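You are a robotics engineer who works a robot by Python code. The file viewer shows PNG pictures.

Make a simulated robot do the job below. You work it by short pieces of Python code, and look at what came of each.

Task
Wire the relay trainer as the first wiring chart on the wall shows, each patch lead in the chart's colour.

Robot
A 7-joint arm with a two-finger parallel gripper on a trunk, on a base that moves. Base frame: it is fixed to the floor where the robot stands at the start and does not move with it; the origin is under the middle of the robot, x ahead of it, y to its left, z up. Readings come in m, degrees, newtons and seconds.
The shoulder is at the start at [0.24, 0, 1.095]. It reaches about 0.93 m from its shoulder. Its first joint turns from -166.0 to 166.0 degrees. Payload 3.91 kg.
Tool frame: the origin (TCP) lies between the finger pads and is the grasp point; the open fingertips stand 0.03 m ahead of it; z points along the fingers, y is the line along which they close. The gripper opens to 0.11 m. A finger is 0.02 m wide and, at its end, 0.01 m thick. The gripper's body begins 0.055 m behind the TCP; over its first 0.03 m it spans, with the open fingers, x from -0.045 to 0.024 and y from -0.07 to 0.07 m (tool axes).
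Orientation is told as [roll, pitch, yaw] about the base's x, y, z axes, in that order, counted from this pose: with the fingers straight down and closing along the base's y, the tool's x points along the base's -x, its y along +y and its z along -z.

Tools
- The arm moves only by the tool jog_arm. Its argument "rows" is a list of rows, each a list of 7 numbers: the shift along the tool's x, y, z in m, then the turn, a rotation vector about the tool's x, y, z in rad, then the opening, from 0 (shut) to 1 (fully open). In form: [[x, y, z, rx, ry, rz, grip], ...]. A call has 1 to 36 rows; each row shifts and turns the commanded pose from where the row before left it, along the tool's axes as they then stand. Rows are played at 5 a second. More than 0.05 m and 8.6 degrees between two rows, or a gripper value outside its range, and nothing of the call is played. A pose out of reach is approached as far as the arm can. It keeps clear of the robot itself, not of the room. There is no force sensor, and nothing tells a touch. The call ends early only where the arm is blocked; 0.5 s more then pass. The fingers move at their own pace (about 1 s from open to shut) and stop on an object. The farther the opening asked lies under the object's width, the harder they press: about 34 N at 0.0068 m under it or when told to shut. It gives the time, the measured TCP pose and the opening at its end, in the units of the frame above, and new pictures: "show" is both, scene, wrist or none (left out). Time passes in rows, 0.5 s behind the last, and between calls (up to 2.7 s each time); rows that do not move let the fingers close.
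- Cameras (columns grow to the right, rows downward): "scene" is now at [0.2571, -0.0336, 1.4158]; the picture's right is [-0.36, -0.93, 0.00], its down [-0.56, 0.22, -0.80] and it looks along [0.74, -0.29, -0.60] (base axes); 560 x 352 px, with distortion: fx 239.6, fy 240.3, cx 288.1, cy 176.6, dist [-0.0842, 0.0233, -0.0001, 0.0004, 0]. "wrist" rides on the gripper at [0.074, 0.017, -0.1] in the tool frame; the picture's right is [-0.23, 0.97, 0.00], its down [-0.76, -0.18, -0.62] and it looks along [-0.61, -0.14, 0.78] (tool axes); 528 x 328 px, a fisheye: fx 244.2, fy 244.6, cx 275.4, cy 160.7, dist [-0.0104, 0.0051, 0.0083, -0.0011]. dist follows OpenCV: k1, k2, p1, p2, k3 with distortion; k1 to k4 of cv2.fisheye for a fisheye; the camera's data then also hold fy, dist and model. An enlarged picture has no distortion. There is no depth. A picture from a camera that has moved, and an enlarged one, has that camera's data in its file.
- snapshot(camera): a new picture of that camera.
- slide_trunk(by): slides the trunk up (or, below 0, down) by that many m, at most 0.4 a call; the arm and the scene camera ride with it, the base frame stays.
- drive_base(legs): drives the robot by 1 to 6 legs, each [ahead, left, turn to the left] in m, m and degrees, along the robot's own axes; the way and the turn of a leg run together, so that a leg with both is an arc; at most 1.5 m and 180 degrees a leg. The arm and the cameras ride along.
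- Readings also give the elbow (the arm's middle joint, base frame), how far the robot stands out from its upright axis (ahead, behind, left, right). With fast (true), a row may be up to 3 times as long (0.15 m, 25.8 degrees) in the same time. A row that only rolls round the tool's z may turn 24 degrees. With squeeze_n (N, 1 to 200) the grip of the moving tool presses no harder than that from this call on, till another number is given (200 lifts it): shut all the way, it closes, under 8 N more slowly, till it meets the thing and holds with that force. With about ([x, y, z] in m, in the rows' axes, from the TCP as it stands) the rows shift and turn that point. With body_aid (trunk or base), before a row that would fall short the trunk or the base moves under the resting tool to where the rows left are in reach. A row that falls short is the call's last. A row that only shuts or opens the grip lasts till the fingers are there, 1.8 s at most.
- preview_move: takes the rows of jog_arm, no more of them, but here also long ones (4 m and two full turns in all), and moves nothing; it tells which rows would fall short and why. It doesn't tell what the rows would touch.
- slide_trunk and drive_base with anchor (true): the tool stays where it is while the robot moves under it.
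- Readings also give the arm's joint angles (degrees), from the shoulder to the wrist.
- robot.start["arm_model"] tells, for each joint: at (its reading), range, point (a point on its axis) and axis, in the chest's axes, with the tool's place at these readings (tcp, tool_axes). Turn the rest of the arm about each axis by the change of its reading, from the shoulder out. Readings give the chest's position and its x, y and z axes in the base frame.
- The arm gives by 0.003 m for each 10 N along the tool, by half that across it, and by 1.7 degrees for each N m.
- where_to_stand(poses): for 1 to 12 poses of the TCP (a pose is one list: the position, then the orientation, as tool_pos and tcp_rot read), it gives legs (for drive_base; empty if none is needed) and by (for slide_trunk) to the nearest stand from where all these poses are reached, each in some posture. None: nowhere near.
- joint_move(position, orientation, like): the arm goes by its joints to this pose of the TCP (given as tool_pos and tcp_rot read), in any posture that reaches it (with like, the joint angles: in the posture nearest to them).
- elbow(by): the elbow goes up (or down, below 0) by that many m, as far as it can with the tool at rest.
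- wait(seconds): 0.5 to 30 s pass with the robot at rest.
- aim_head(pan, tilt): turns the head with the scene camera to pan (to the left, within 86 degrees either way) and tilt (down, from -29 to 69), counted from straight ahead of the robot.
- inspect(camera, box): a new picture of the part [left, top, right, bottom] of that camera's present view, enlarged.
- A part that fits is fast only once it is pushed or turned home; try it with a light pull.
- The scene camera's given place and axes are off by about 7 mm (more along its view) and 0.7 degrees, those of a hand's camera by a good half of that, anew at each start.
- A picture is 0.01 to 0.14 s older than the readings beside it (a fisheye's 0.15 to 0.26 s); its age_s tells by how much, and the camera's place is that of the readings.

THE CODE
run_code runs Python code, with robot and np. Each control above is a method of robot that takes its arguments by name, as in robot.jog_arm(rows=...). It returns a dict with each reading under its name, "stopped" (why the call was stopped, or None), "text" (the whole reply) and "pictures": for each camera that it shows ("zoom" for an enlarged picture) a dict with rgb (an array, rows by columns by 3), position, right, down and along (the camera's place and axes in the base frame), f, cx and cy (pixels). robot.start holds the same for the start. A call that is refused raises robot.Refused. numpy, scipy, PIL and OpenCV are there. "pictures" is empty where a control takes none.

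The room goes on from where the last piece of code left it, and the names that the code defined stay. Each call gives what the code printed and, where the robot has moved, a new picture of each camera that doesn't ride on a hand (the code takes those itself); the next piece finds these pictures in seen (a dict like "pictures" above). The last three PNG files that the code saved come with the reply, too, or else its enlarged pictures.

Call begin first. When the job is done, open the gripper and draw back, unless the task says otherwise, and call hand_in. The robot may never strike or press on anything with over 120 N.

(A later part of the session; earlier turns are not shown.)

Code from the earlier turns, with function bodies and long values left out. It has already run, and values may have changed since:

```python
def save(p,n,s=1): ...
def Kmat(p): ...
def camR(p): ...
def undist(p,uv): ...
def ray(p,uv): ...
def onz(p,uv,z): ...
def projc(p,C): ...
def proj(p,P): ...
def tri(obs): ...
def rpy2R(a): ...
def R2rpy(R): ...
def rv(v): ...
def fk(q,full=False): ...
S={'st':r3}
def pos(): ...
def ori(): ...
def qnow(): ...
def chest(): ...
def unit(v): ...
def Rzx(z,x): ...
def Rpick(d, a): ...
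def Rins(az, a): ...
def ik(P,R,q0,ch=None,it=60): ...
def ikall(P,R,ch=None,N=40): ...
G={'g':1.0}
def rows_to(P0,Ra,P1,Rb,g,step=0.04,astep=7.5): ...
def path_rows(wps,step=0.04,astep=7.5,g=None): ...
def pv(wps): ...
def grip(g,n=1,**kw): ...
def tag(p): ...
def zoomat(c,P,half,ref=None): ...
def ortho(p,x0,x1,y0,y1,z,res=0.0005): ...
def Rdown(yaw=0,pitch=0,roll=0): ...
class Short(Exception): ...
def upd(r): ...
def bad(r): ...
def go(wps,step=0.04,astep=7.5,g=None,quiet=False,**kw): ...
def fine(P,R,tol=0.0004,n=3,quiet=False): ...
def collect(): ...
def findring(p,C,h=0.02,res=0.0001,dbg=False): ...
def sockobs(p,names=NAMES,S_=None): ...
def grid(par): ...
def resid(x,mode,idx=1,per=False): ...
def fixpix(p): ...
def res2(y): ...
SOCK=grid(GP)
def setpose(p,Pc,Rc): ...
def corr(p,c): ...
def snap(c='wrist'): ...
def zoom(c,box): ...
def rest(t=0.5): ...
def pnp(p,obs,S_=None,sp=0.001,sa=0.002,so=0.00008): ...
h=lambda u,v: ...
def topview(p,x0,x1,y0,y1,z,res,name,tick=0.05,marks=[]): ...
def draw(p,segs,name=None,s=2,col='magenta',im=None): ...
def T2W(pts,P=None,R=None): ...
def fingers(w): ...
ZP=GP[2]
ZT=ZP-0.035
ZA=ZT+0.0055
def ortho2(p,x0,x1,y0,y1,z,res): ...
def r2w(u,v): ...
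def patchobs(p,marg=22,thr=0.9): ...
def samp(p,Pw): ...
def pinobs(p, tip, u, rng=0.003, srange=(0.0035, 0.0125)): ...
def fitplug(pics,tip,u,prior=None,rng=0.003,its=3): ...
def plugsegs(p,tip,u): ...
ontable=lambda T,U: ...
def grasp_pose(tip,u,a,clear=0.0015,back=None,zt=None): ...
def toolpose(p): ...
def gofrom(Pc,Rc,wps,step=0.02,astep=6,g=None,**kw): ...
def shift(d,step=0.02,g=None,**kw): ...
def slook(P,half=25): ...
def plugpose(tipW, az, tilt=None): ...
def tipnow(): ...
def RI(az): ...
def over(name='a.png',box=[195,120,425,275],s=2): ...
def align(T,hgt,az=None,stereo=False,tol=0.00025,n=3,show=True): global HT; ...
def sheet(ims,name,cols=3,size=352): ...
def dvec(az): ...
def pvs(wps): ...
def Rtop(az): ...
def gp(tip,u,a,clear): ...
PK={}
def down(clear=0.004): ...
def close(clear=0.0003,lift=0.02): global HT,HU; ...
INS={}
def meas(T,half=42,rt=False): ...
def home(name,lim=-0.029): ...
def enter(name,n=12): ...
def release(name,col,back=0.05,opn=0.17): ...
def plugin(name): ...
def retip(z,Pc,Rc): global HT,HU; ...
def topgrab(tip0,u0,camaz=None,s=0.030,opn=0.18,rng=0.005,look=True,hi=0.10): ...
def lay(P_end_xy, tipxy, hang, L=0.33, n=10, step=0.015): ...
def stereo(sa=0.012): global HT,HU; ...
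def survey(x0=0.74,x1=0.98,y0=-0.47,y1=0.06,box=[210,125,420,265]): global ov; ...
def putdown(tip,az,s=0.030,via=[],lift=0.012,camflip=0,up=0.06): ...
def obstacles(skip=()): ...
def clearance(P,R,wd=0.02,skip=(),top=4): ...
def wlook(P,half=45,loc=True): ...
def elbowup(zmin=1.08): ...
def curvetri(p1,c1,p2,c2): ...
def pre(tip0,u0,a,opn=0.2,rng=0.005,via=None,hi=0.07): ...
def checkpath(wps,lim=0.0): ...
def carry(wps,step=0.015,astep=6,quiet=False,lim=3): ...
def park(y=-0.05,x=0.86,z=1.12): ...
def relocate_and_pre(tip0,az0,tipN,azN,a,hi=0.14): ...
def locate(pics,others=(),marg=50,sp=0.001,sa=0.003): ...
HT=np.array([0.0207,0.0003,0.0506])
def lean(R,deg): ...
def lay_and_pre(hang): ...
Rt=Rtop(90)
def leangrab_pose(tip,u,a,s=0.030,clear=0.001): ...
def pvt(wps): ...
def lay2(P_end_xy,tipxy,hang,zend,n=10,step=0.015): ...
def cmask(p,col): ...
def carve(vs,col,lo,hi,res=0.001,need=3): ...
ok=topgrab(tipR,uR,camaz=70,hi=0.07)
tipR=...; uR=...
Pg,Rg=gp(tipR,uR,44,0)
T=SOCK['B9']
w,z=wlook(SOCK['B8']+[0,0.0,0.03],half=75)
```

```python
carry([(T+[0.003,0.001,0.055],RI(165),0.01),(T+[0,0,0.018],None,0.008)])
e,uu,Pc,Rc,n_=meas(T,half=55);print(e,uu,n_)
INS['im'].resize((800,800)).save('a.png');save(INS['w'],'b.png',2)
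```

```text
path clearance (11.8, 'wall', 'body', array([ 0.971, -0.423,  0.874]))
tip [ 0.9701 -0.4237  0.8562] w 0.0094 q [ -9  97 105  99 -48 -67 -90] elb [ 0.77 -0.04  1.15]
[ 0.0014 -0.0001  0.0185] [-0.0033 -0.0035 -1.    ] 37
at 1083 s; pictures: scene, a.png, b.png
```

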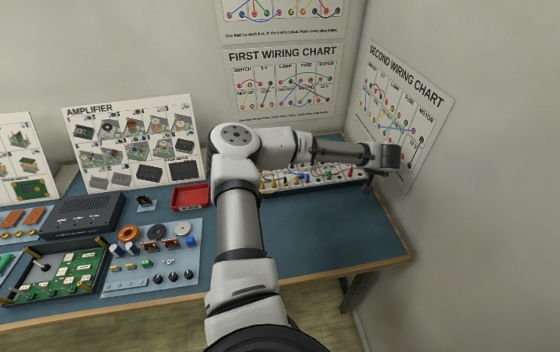

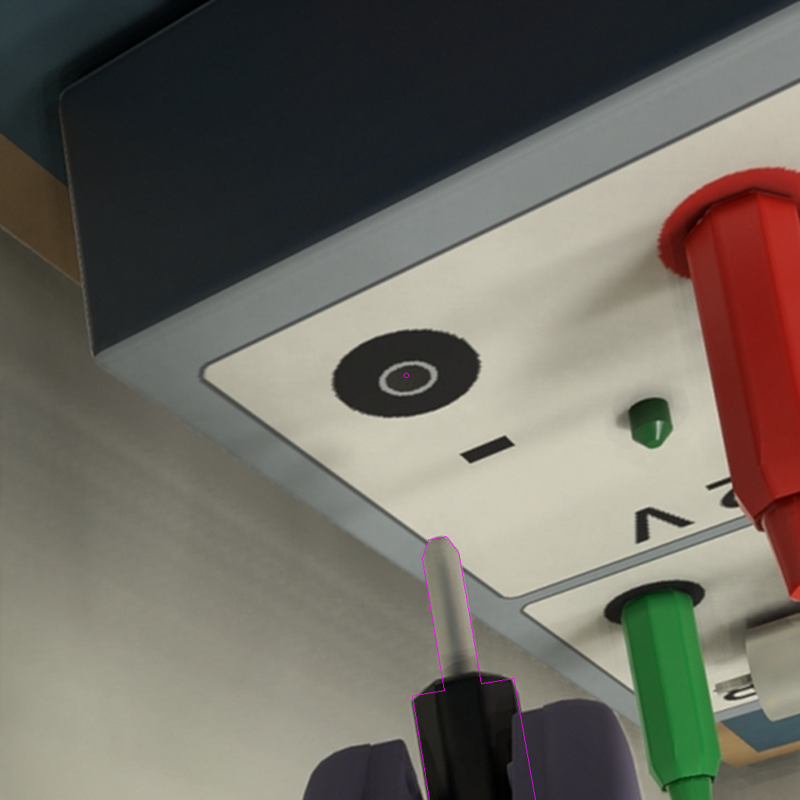

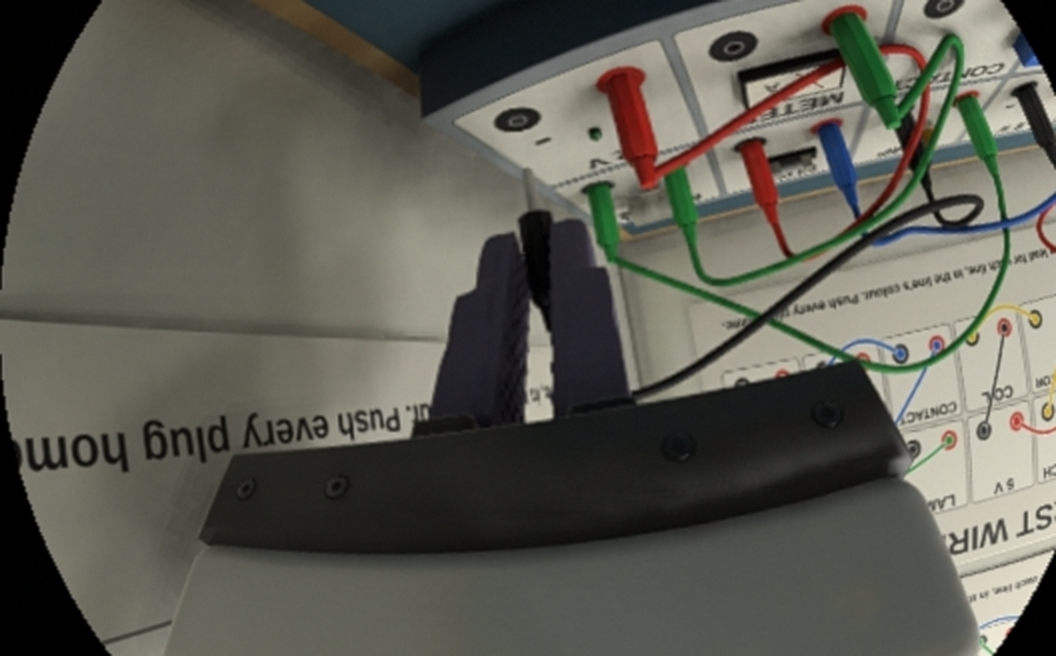

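```python
gofrom(Pc,Rc,[(T+[0,0,0.008]-Rc@HT,Rc)],step=0.005)
ok=plugin('B9')
```

```text
retip side 0.05 along (unused) 0.12 score 4.8 used
  start [0.5 0.1 7.7] [-0.2 -0.2] 43
  retip side -0.05 along (unused) 0.32 score 5.0 used
  enter [-0.52  0.61  4.67] cmd 4.7 tilt [-0.1  0.3] patches 40
  enter [-0.61 -0.34  3.65] cmd 3.0 tilt [-0.1  0.3] patches 41
  enter [ 0.41 -0.56  0.51] cmd 0.5 tilt [-0.1  0.3] patches 45
  enter [ 0.52  0.42 -1.52] cmd -2.0 tilt [-0.1  0.3] patches 42
  enter [-0.22  0.11 -4.42] cmd -4.5 tilt [-0.1  0.2] patches 42
  push [ -0.31   0.07 -10.28] cmd -12.0 tilt [0.  0.2] patches 35
  push [ -0.11   0.06 -17.16] cmd -22.5 tilt [0.5 0.2] patches 27
  push [ -0.06   0.03 -17.16] cmd -24.5 tilt [0.6 0.1] patches 27
entered True home True
at 1094 s; pictures: scene, a.png
```

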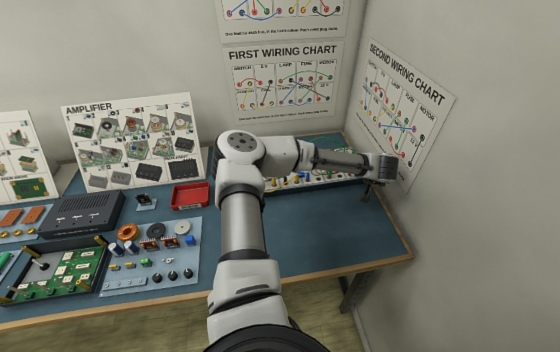

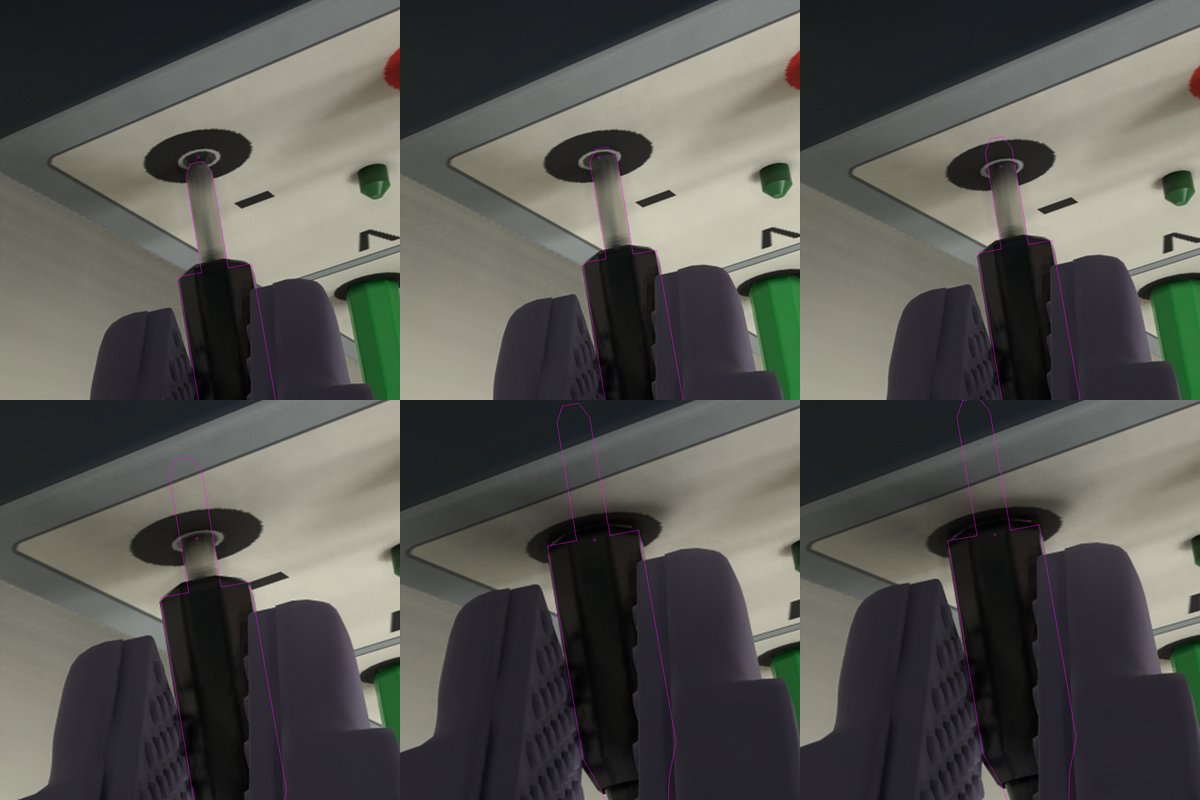

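```python
release('B9','black',opn=0.16);INS['after'].resize((600,600)).save('a.png');park();survey(1.05,1.30,-0.47,0.06,[230,120,390,220])
```

```text
grip 0.0178
at 1102 s; pictures: scene, a.png, b.png, c.png
```

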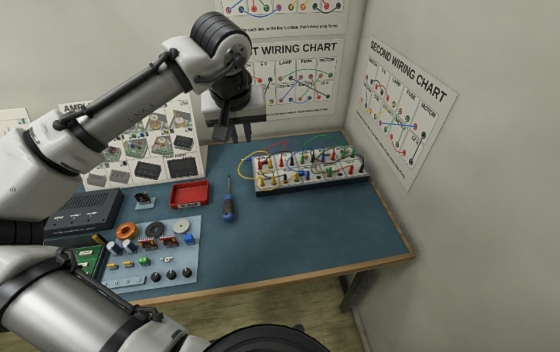

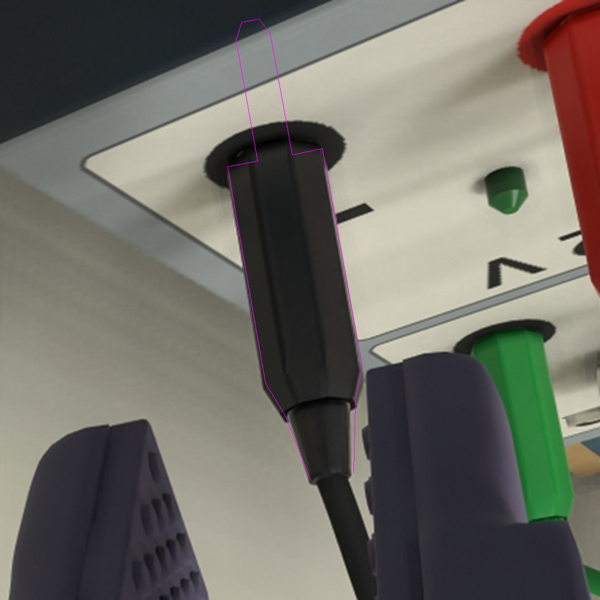

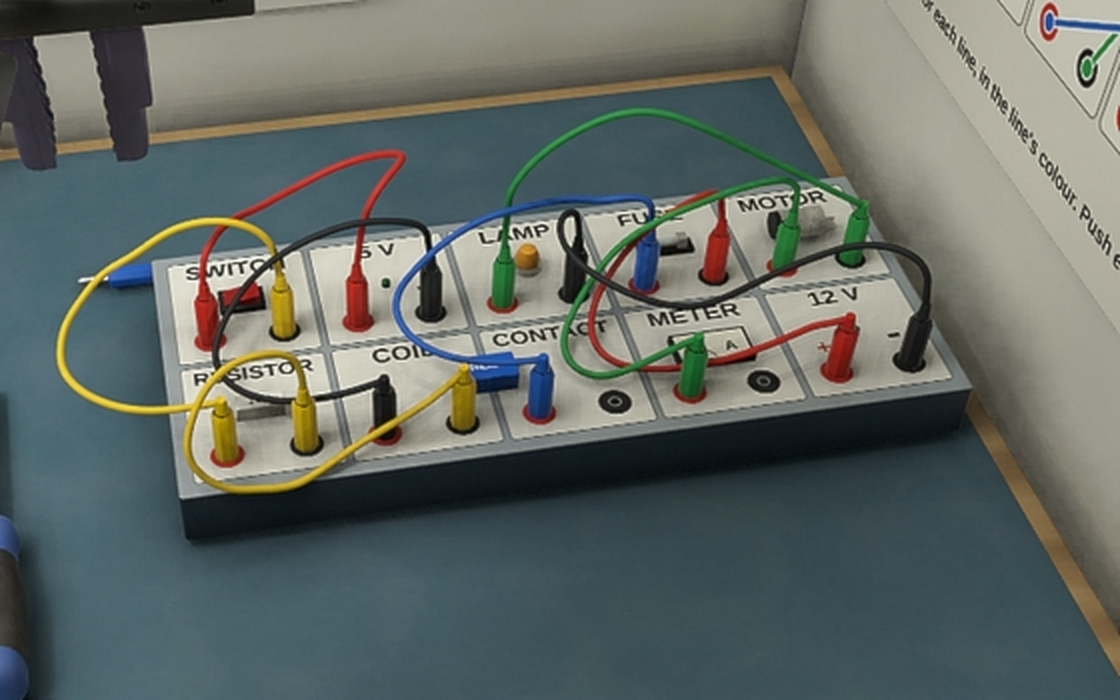

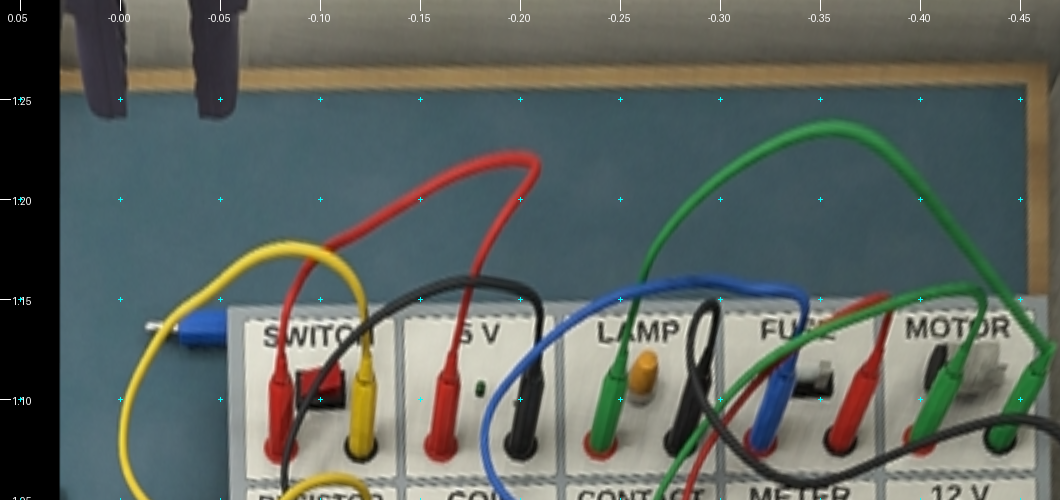

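```python
r=upd(robot.drive_base(legs=[[0.13,0,0]]));print(r['stopped'],r['robot x, y, heading'])
tipB=np.array([1.139,-0.379,ZA]);Pg=tipB-dvec(270)*0.03;Pg[2]=ZT+0.031
print(clearance(Pg,Rt,0.019))
print(pvs([([1.0,-0.15,1.12],Rt),([1.15,-0.25,1.05],Rt),(Pg+[0,0,0.17],Rt),(Pg,Rt)]))
go([([1.0,-0.15,1.12],Rt),([1.15,-0.25,1.05],Rt),(Pg+[0.005,0,0.17],Rt)],g=0.17,quiet=True)
go([(Pg+[0.004,0,0.05],Rt,0.015)])
w,z=wlook(tipB-dvec(270)*0.02,55);Pc,Rc=toolpose(w)
tip,u,rs,ob=fitplug([z],tipB,dvec(270),ontable,rng=0.006);print(tip,np.degrees(np.arctan2(u[1],u[0]))%360,ob[0]['sc'],w['n'])
draw(z,plugsegs(z,tip,u)).resize((700,700)).save('a.png');save(w,'b.png',2)
```

```text
None [0.3008, -0.0587, 0.3]
[(-1.1, 'trainer', 'fB2'), (28.2, 'motor', 'body'), (28.3, 'T7', 'body'), (28.7, 'T8', 'body')]
ok
at [ 1.1405 -0.3489  0.8876] err mm [-2.5  0.1  4. ] deg [-0.4 -0.1 -0.1] w 0.0189 q [ -3  91  92  58 -92 -88  35] elb [ 0.91 -0.08  1.1 ]
[ 1.1391 -0.3786  0.8081] 269.99930866780716 7.6270447 35
at 1111 s; pictures: scene, a.png, b.png
```

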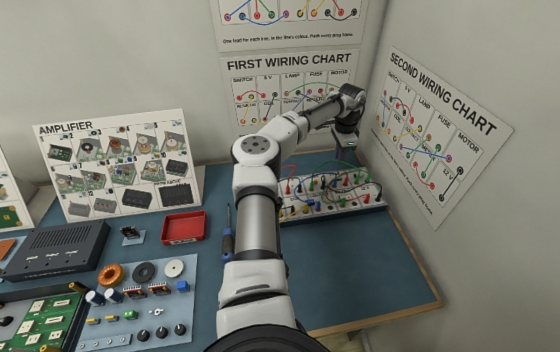

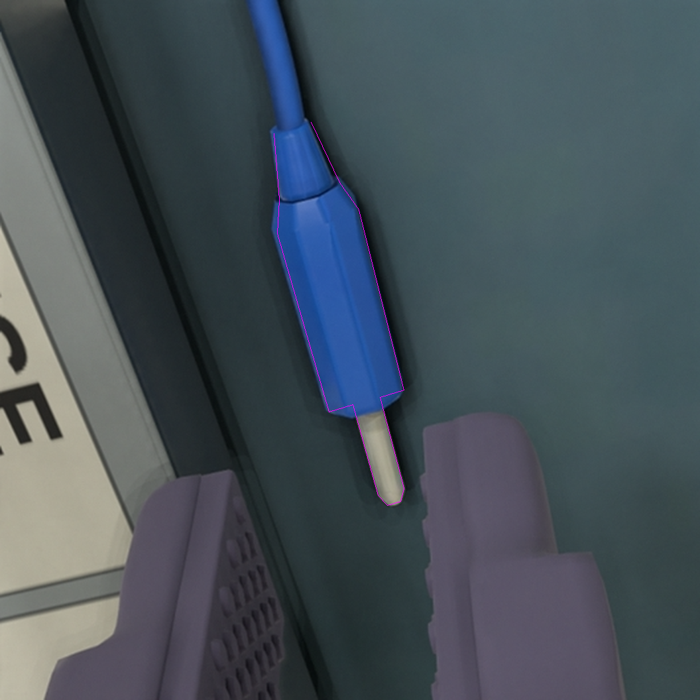

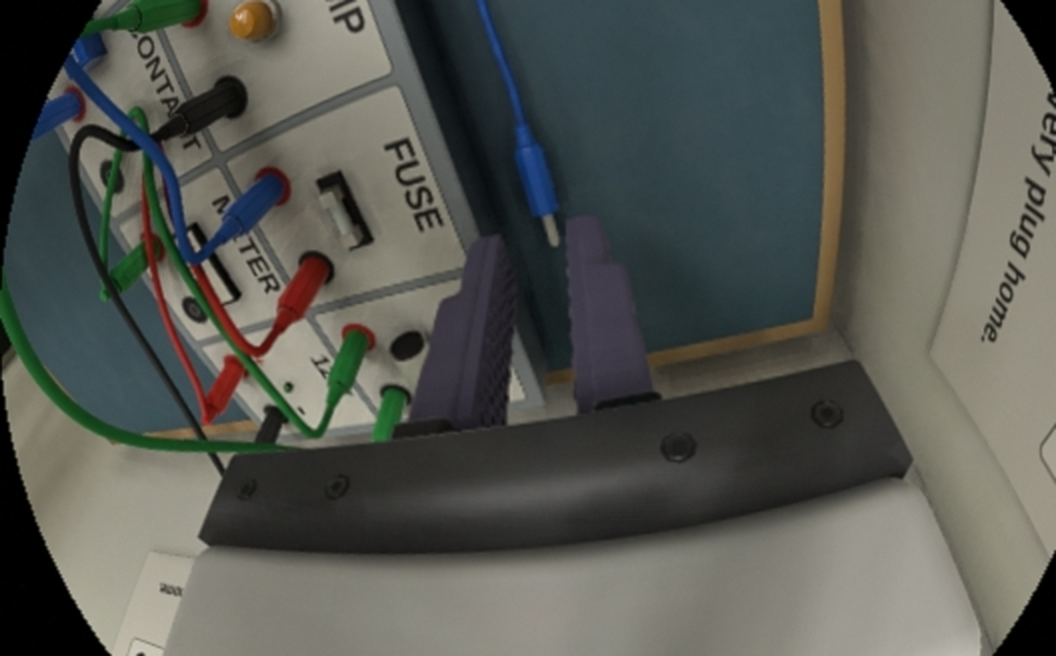

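```python
w,z=wlook(np.array([1.115,-0.345,ZP]),45)
segs=[[np.array([x,y,ZP]) for y in (-0.32,-0.38)] for x in (1.105,1.110,1.115)]
im=draw(z,segs);im=draw(z,[[np.array([x,y,ZT]) for y in (-0.32,-0.38)] for x in (1.110,1.115)],col='cyan',im=im)
Pc,Rc=toolpose(w);wd=S['st']['grip_width']
fs=[[Pc+Rc@np.array([0.0105,-wd/2-t,zz]) for zz in (z0,z1)] for t,z0,z1 in ((0,-0.02,0.03),(0.0105,0.008,0.03),(0.017,-0.02,0.01))]
im=draw(z,fs,col='yellow',im=im);im.save('a.png');print(wd,Pc)
```

```text
0.0189 [ 1.1398 -0.3498  0.8871]
at 1111 s; pictures: scene, a.png
```

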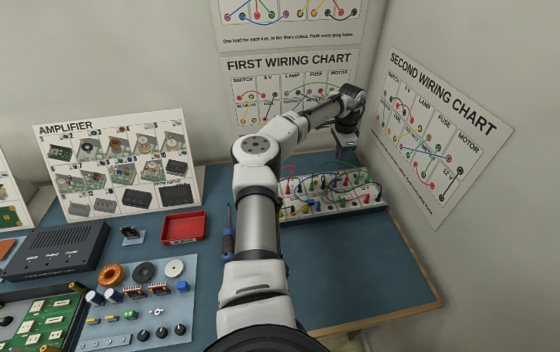

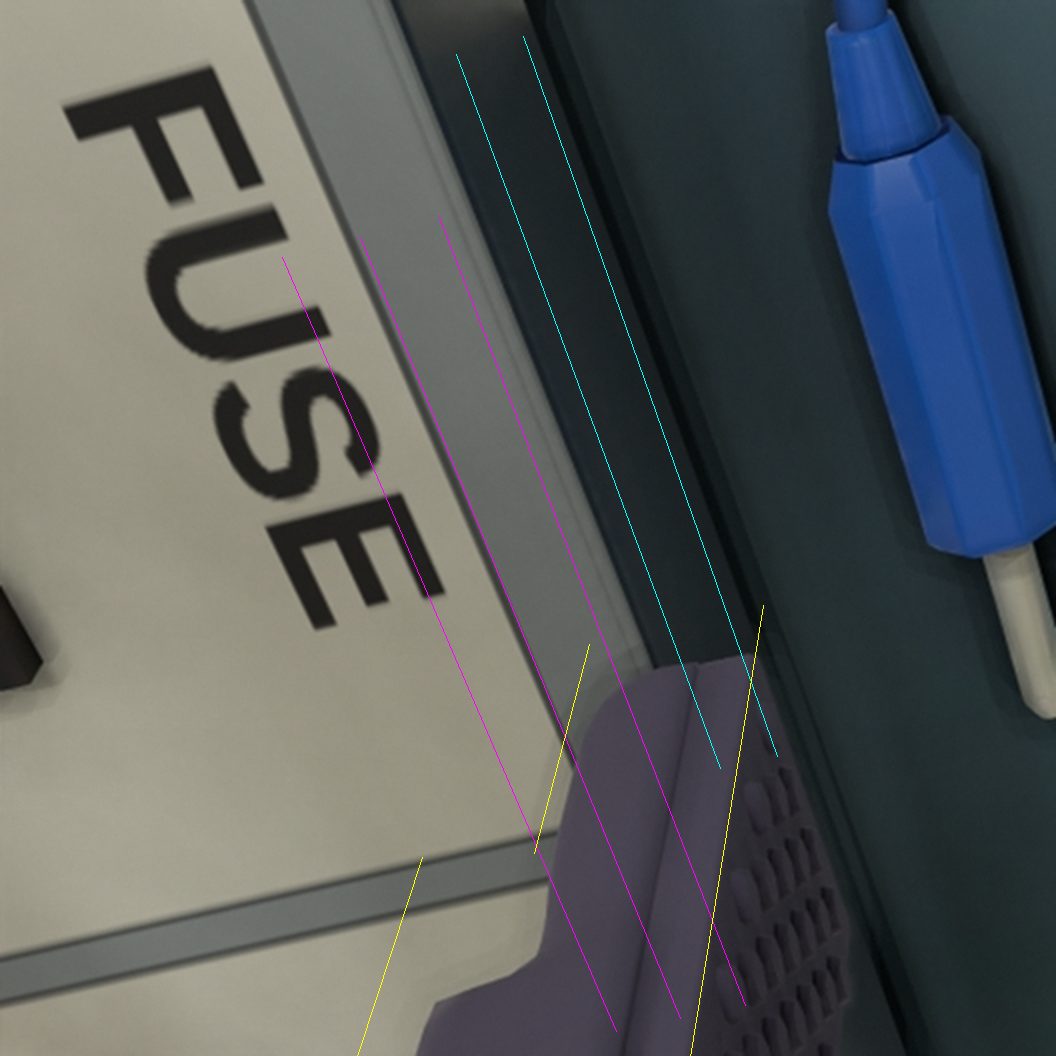

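```python
tipL=np.array([1.137,-0.013,ZA]);Pg=tipL-dvec(90)*0.026;Pg[2]=ZT+0.031
print(clearance(Pg,Rt,0.019))
go([([1.15,-0.34,1.03],Rt),([1.15,-0.06,1.03],Rt),(Pg+[0.002,0,0.12],Rt)],quiet=True)
go([(Pg+[0.002,0,0.05],Rt,0.015)])
w,z=wlook(tipL-dvec(90)*0.03,62);Pc,Rc=toolpose(w)
tip,u,rs,ob=fitplug([z],tipL,dvec(90),ontable,rng=0.006);print(tip,np.degrees(np.arctan2(u[1],u[0]))%360,ob[0]['sc'],w['n'])
draw(z,plugsegs(z,tip,u)+[[np.array([1.112,-0.057,ZP])],[np.array([1.112,-0.057,ZT])]]).save('a.png');save(w,'b.png',2)
```

```text
[(6.3, 'trainer', 'fB2'), (32.4, 'T0', 'body'), (40.2, 'switch', 'body'), (57.7, 'T1', 'body')]
at [ 1.1381 -0.0374  0.8838] err mm [-0.9  1.6  0.2] deg [ 0.3 -0.  -0.1] w 0.0189 q [-42  89  91  81 -89 -89  52] elb [0.84 0.16 1.1 ]
[ 1.1365 -0.0128  0.8081] 90.0012588781418 6.551268 17
at 1117 s; pictures: scene, a.png, b.png
```

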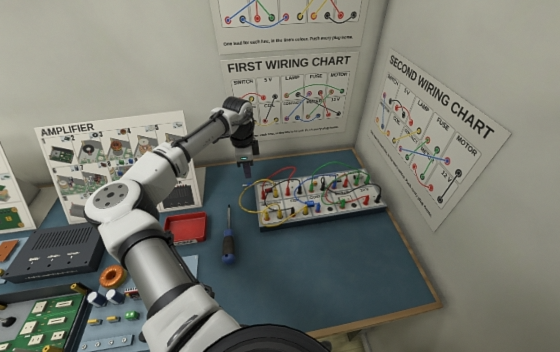

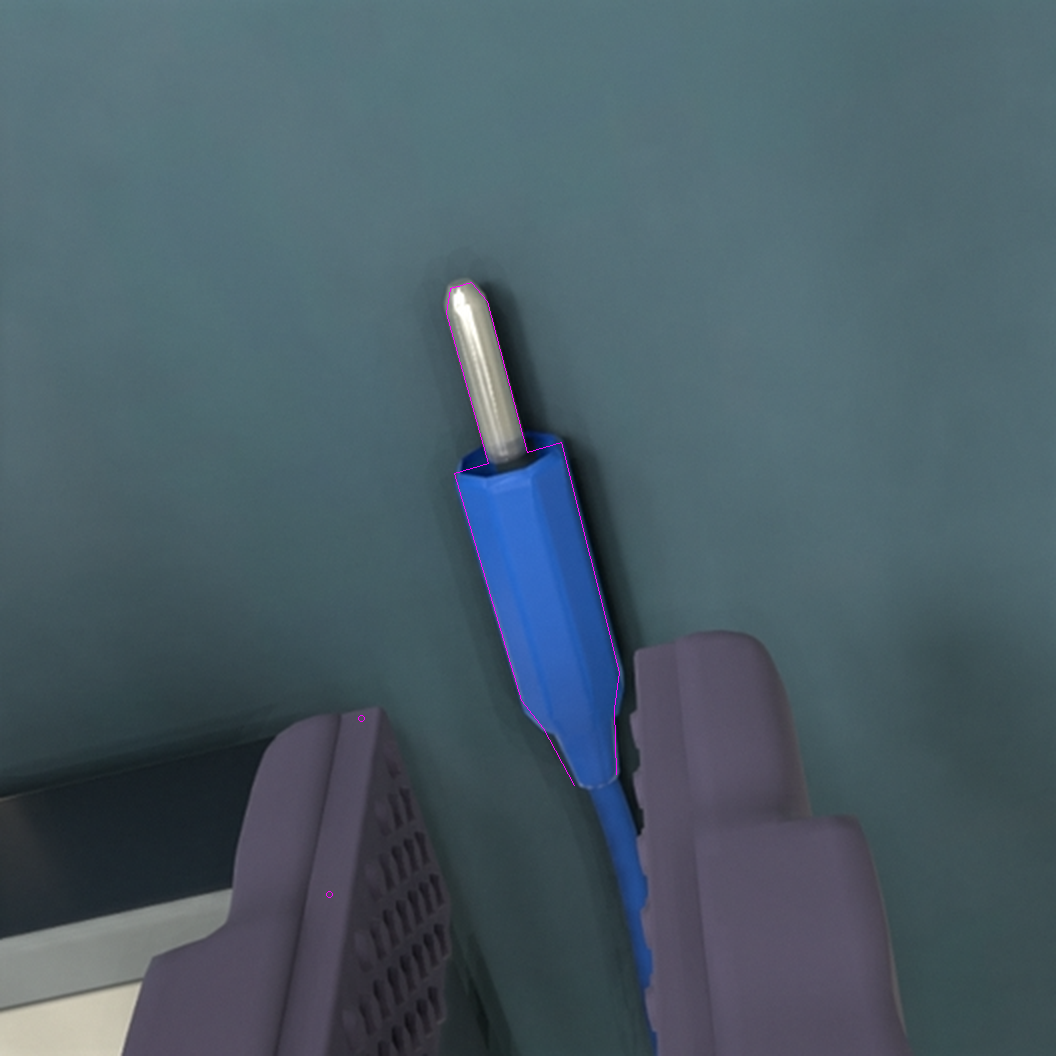

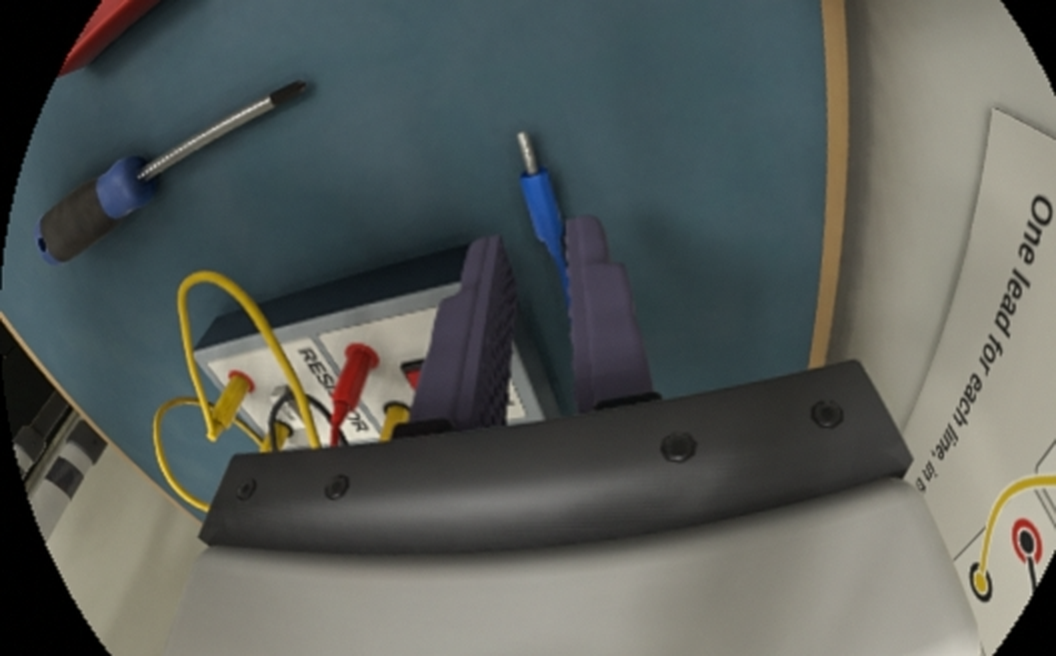

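```python
Pg=tip-u*0.024;Pg[2]=ZT+0.031;G['g']=0.18
gofrom(Pc,Rc,[(Pg+[0,0.001,0.022],Rt,0.008)])
w,z=wlook(tip-u*0.025,55);Pc,Rc=toolpose(w)
t2,u2,rs,ob=fitplug([z],tip,u,ontable,rng=0.004);print(t2,ob[0]['sc'],Pc,w['n'])
Pg=t2-u2*0.024;Pg[2]=ZT+0.031
gofrom(Pc,Rc,[(Pg,Rt,0.005)])
grip(0.125);wd=grip(0.0,2);PK0=pos().copy();print(PK0)
assert 0.008<wd<0.0115
shift([0,0.003,0.015],0.006)
go([([1.20,-0.02,0.87],Rt),([1.20,-0.08,0.97],Rt),([1.195,-0.15,1.07],lean(Rt,15))],step=0.012)
ov=over('b.png',[230,60,420,250]);save(snap(),'c.png',2)
```

```text
[ 1.1364 -0.0128  0.8081] 6.498906 [ 1.1355 -0.0348  0.8553] 8
grip 0.0136
grip 0.0096
[ 1.1367 -0.0376  0.8337]
at [ 1.1965 -0.1506  1.0681] err mm [ 1.5 -0.6 -1.9] deg [-0.2  0.5  0.1] w 0.0096 q [-27 103  82  70 -90 -91  46] elb [0.87 0.07 1.19]
at 1129 s; pictures: scene, b.png, c.png
```

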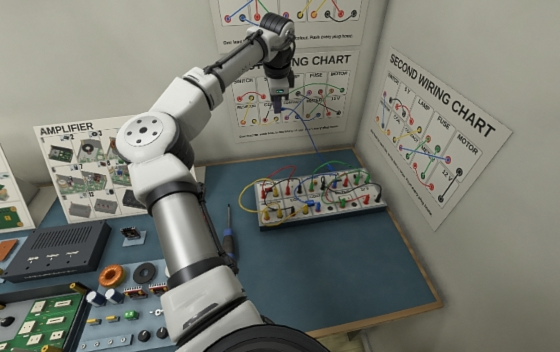

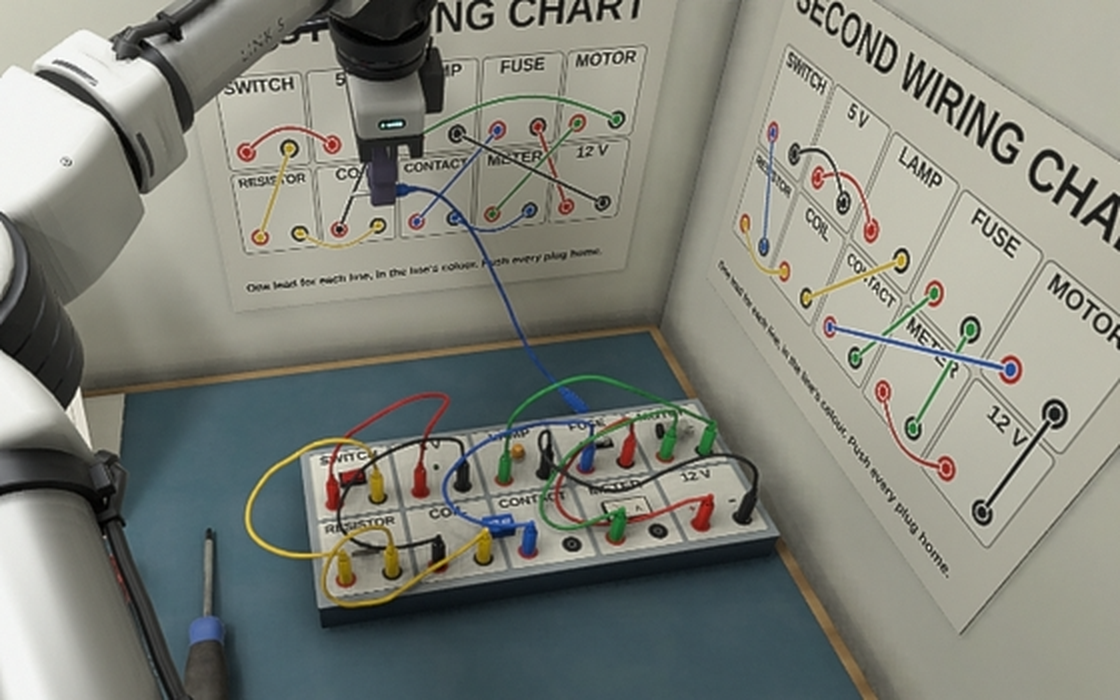

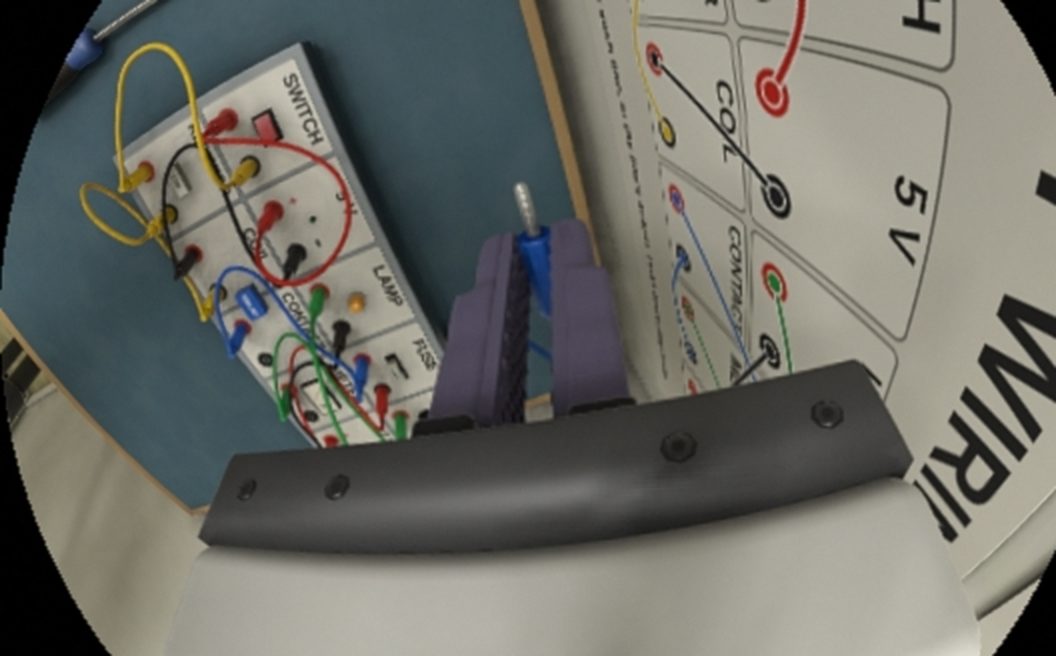

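```python
wps=[([1.19,-0.22,1.14],lean(Rt,30)),([1.186,-0.22,1.22],lean(Rt,42)),([1.186,-0.18,1.345],lean(Rt,55))]
print(pvs(wps))
go(wps,step=0.012);rest(2)
r=upd(robot.drive_base(legs=[[-0.126,0,0]]));print(r['stopped'],r['robot x, y, heading'],pos());rest(2)
ov=over('a.png',[180,0,400,200])
go([([0.87,-0.18,1.33],lean(Rt,25)),([0.82,-0.22,1.20],Rt)],step=0.012);rest(2);ov=over('b.png',[200,30,420,260])
```

```text
ok
at [ 1.1855 -0.1802  1.3469] err mm [-0.5 -0.2  1.9] deg [ 0.3 -0.1 -0.3] w 0.0096 q [-26 111  57  76 -60 -91  44] elb [0.85 0.06 1.25]
None [0.1784, -0.0596, -0.1] [ 1.0582 -0.184   1.3461]
at [ 0.8193 -0.2211  1.1997] err mm [-0.7 -1.1 -0.3] deg [0. 0. 0.] w 0.0096 q [ -32  111   61   97 -117 -113   13] elb [0.71 0.09 1.25]
at 1151 s; pictures: scene, a.png, b.png
```

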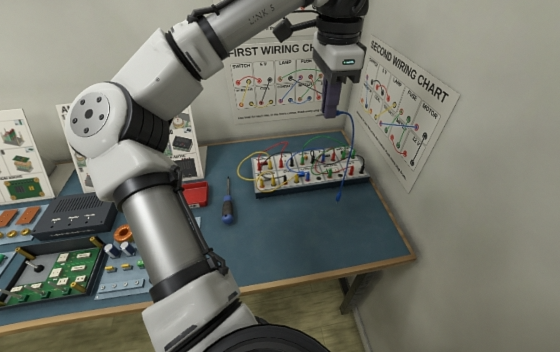

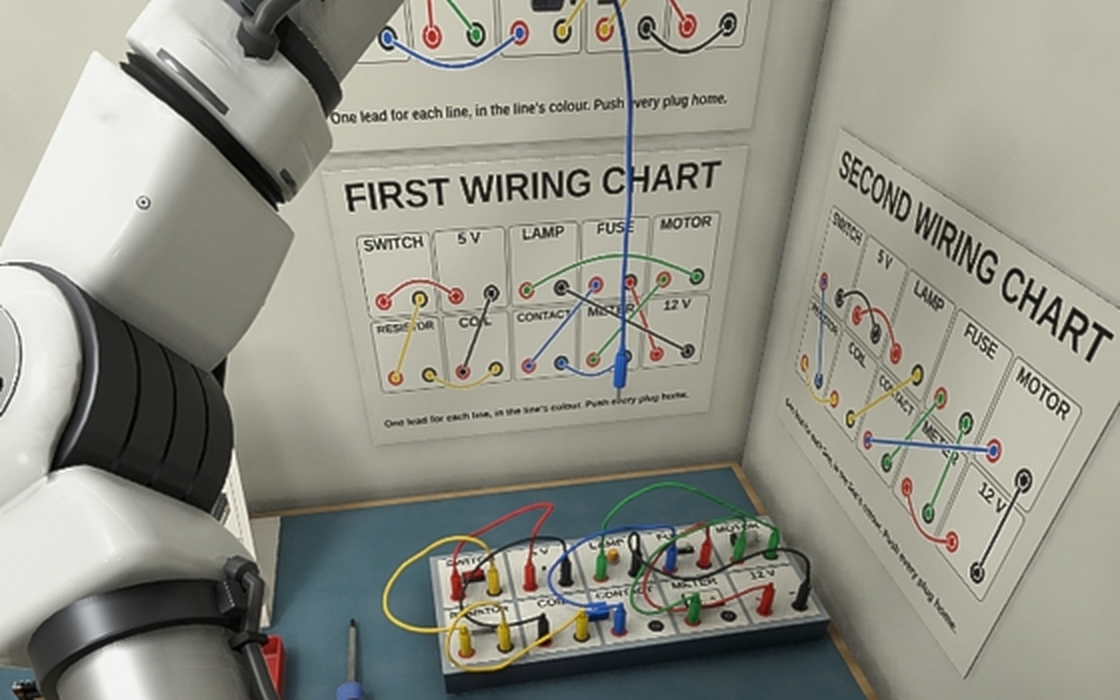

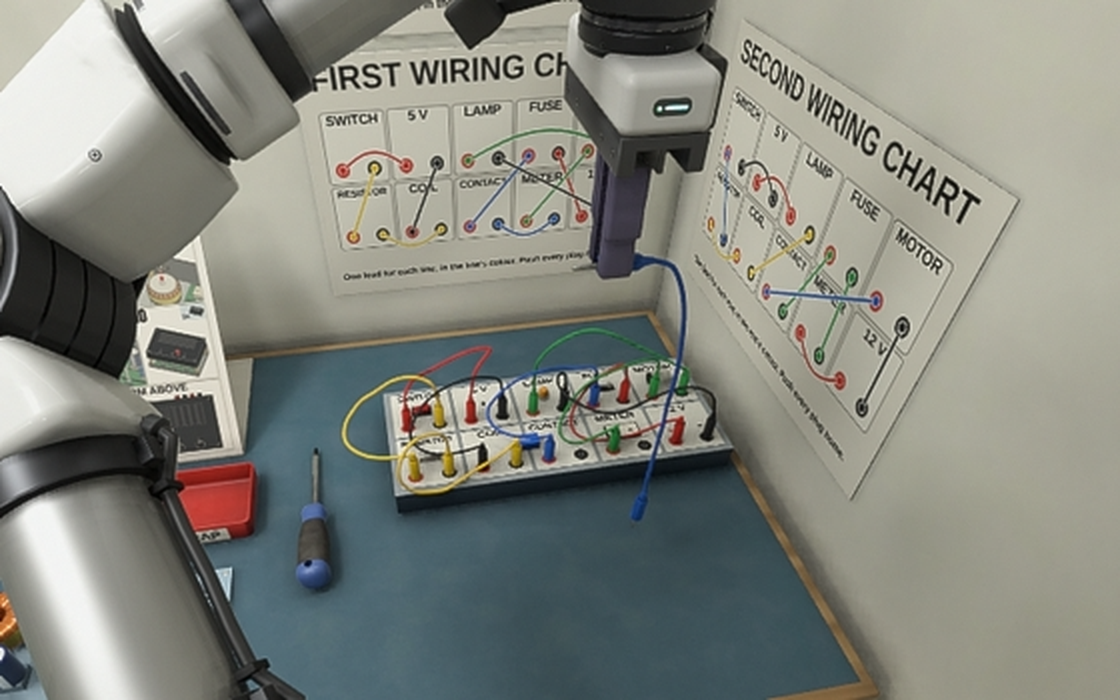

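```python
RL=Rtop(258)
wps=[([0.80,-0.12,1.19],Rtop(150)),([0.79,-0.10,1.18],Rtop(210)),([0.78,-0.10,1.18],RL),([0.78,-0.10,1.14],RL),([0.79,-0.25,1.0],RL),([0.80,-0.335,0.836],RL)]
print(pvs(wps))
for az in (250,258):
  for xy in ([0.80,-0.335],[0.82,-0.335]):
    tN=np.r_[np.array(xy)+dvec(az)[:2]*0.024,ZA];print(az,xy,clearance(np.r_[xy,ZT+0.032],Rtop(az),top=1),clearance(*gp(tN,dvec(az),35,0),top=2))
```

```text
ok
250 [0.8, -0.335] [(44.3, 'wall', 'cam')] [(35.3, 'B2', 'wrist'), (38.5, 'B1', 'wrist')]
250 [0.82, -0.335] [(44.3, 'wall', 'cam')] [(16.7, 'B2', 'wrist'), (27.0, 'B3', 'wrist')]
258 [0.8, -0.335] [(40.1, 'wall', 'cam')] [(55.1, 'trainer', 'wrist'), (60.2, 'B1', 'wrist')]
258 [0.82, -0.335] [(40.1, 'wall', 'cam')] [(40.9, 'trainer', 'wrist'), (41.5, 'B2', 'wrist')]
at 1151 s; pictures: scene
```

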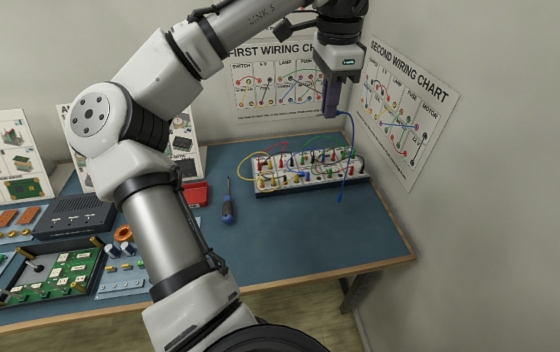

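```python
go(wps[:3],step=0.015,astep=5);rest(2)
hang=np.r_[-dvec(258)[:2]*0.062,-0.319]
lay2([0.815,-0.335],[0.79,-0.045],hang,ZT+0.036)
shift([0,0,ZT+0.0318-pos()[2]],0.003)
grip(0.17,2);shift([0,0,0.06],0.015)
t0_=np.r_[np.array([0.815,-0.335])+dvec(258)[:2]*0.024,ZA]
w,z=wlook(t0_-dvec(258)*0.02,50)
tipR,uR,rs,ob=fitplug([z],t0_,dvec(258),ontable,rng=0.008);print(tipR,np.degrees(np.arctan2(uR[1],uR[0]))%360,ob[0]['sc'])
draw(z,plugsegs(z,tipR,uR),'a.png',s=1);ov=over('b.png',[210,125,420,285]);print(clearance(*gp(tipR,uR,35,0)))
```

```text
at [ 0.7801 -0.0988  1.1808] err mm [0.1 1.2 0.8] deg [-0.2  0.1  0.1] w 0.0096 q [ -61  118   61  112 -128 -102 -141] elb [0.6  0.2  1.28]
at [ 0.8185 -0.334   0.838 ] err mm [ 3.5  1.  -0.6] deg [ 0.1 -0.   0.1] w 0.0096 q [ -17   98  104  106  -94  -74 -166] elb [0.77 0.01 1.14]
grip 0.0185
[ 0.8055 -0.3577  0.8081] 250.58626510888084 6.6507516
[(24.5, 'B2', 'wrist'), (31.4, 'B1', 'wrist'), (34.1, 'B3', 'wrist'), (34.2, 'trainer', 'wrist')]
at 1174 s; pictures: scene, a.png, b.png
```

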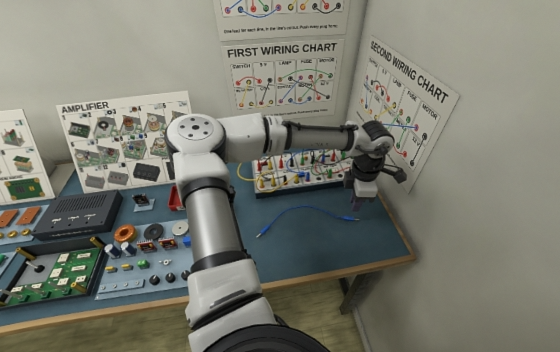

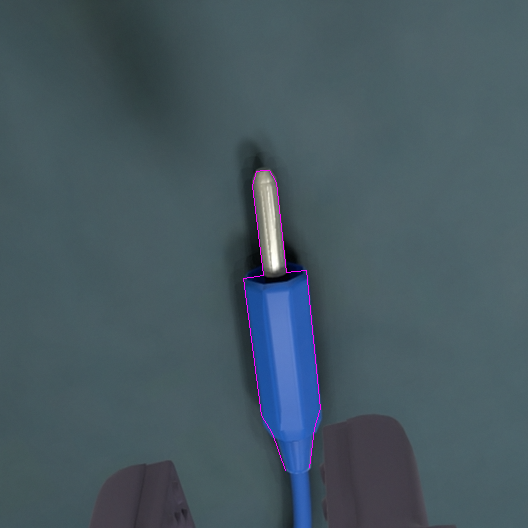

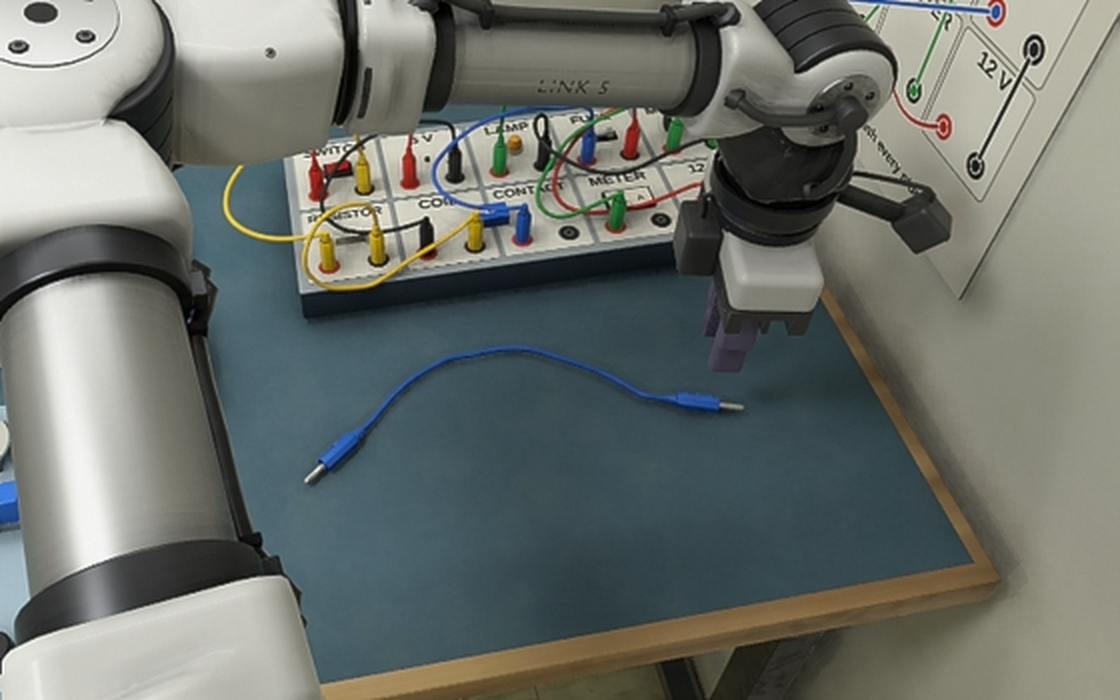

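```python
Pg,Rg=gp(tipR,uR,36,0)
print(pvs([([0.83,-0.31,0.96],Rpick(dvec(248),55)),(Pg+[0,0,0.07],Rg),(Pg,Rg)]))
pre(tipR,uR,36,opn=0.19,via=[([0.83,-0.31,0.96],Rpick(dvec(248),55))]);down()
sheet([PK['im'],PK['im2']],'a.png',2,600)
```

```text
ok
elbow [0.73 0.13 1.12] q [ -37   90   88  108 -115  -66 -135]
elbow [0.7  0.16 1.05] q [ -44   80   97  108 -123  -52 -119]
at [ 0.8222 -0.3068  0.8557] err mm [-0.4  2.2 -0.6] deg [-0.3  0.2 -0.1] w 0.0209 q [ -44   76  100  106 -121  -51 -115] elb [0.69 0.16 1.02]
plug [ 0.805  -0.3584  0.8081] az -109.4 score 6.9
plug moved mm [-0.  0.  0.] az -109.4 score 6.8 corner mm cam 4.1 tcp 2.8 in tool [ 0.0097 -0.0008  0.0546] [ 0.5911 -0.0048  0.8066]
at 1182 s; pictures: scene, a.png
```

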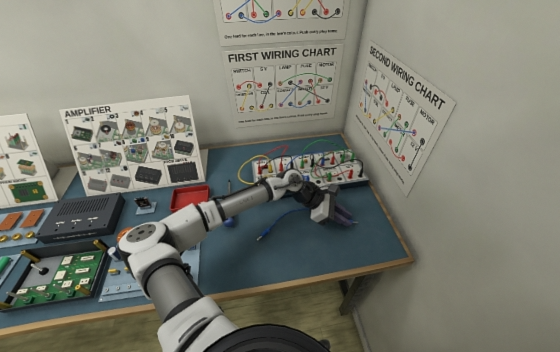

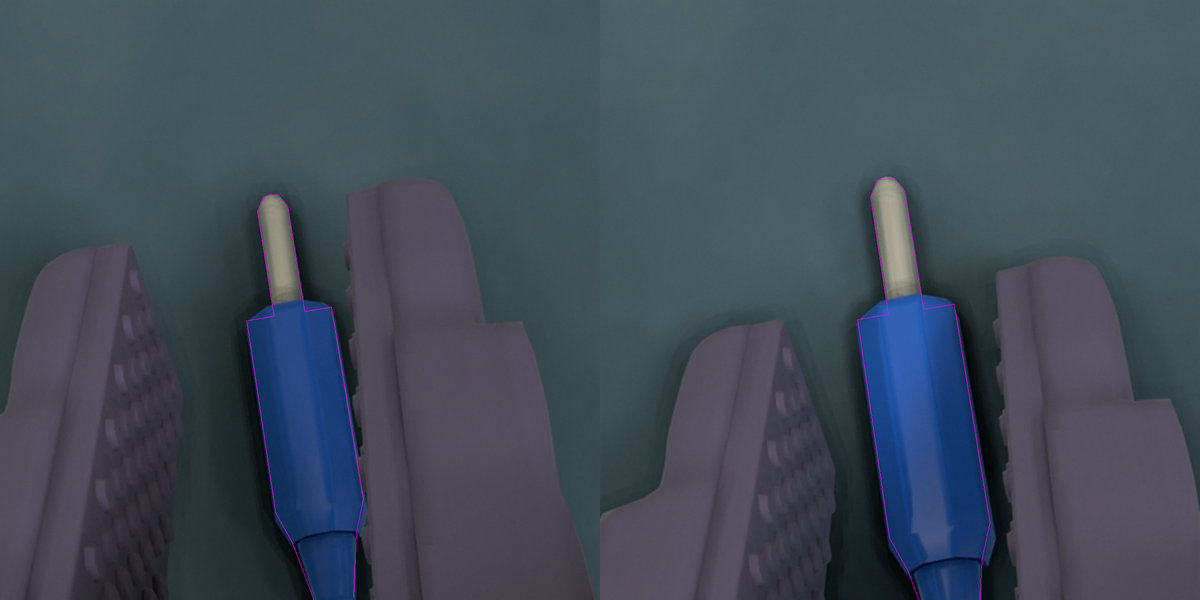

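```python
close();stereo()
sheet([PK['im3'],PK['im4'],PK['im5']],'c.png',3,400)
T=SOCK['B5']
for az in (172,180,188): print(az,clearance(*plugpose(T-[0,0,0.017],az)))
carry([([0.81,-0.34,0.885],None),([0.87,-0.28,0.89],RI(180)),(T+[-0.04,0,0.022],None),(T+[-0.018,0,0.012],None,0.008)])
e,uu,Pc,Rc,n_=meas(T,half=60);print(e,uu,n_)
INS['im'].resize((800,800)).save('a.png');save(INS['w'],'b.png',2)
```

```text
grip 0.0136
grip 0.0095
held (bench) [0.0149 0.     0.0539] [0.5903 0.0055 0.8072] angle 36.2
held (stereo) [0.0151 0.0002 0.0532] [0.5905 0.0054 0.807 ] max res 0.9 scores [5.2, 4.3] patches 27 used
172 [(4.3, 'trainer', 'fingerA'), (6.3, 'B4', 'fA2'), (11.1, 'B6', 'fB2'), (20.0, 'meter', 'fingerB')]
180 [(4.5, 'trainer', 'fingerA'), (8.2, 'B4', 'fA2'), (8.9, 'B6', 'fB2'), (19.3, 'meter', 'fingerB')]
188 [(4.4, 'trainer', 'fingerA'), (7.0, 'B6', 'fB2'), (10.4, 'B4', 'fA2'), (19.3, 'meter', 'fingerB')]
path clearance (23.3, 'B4', 'fingerA', array([ 0.949, -0.271,  0.85 ]))
tip [ 0.9504 -0.273   0.8489] w 0.0095 q [-26 103 106 115 -57 -72 -99] elb [0.75 0.07 1.18]
[-0.0175 -0.0018  0.0114] [ 0.0042 -0.0101 -0.9999] 33
at 1193 s; pictures: scene, c.png, a.png, b.png
```

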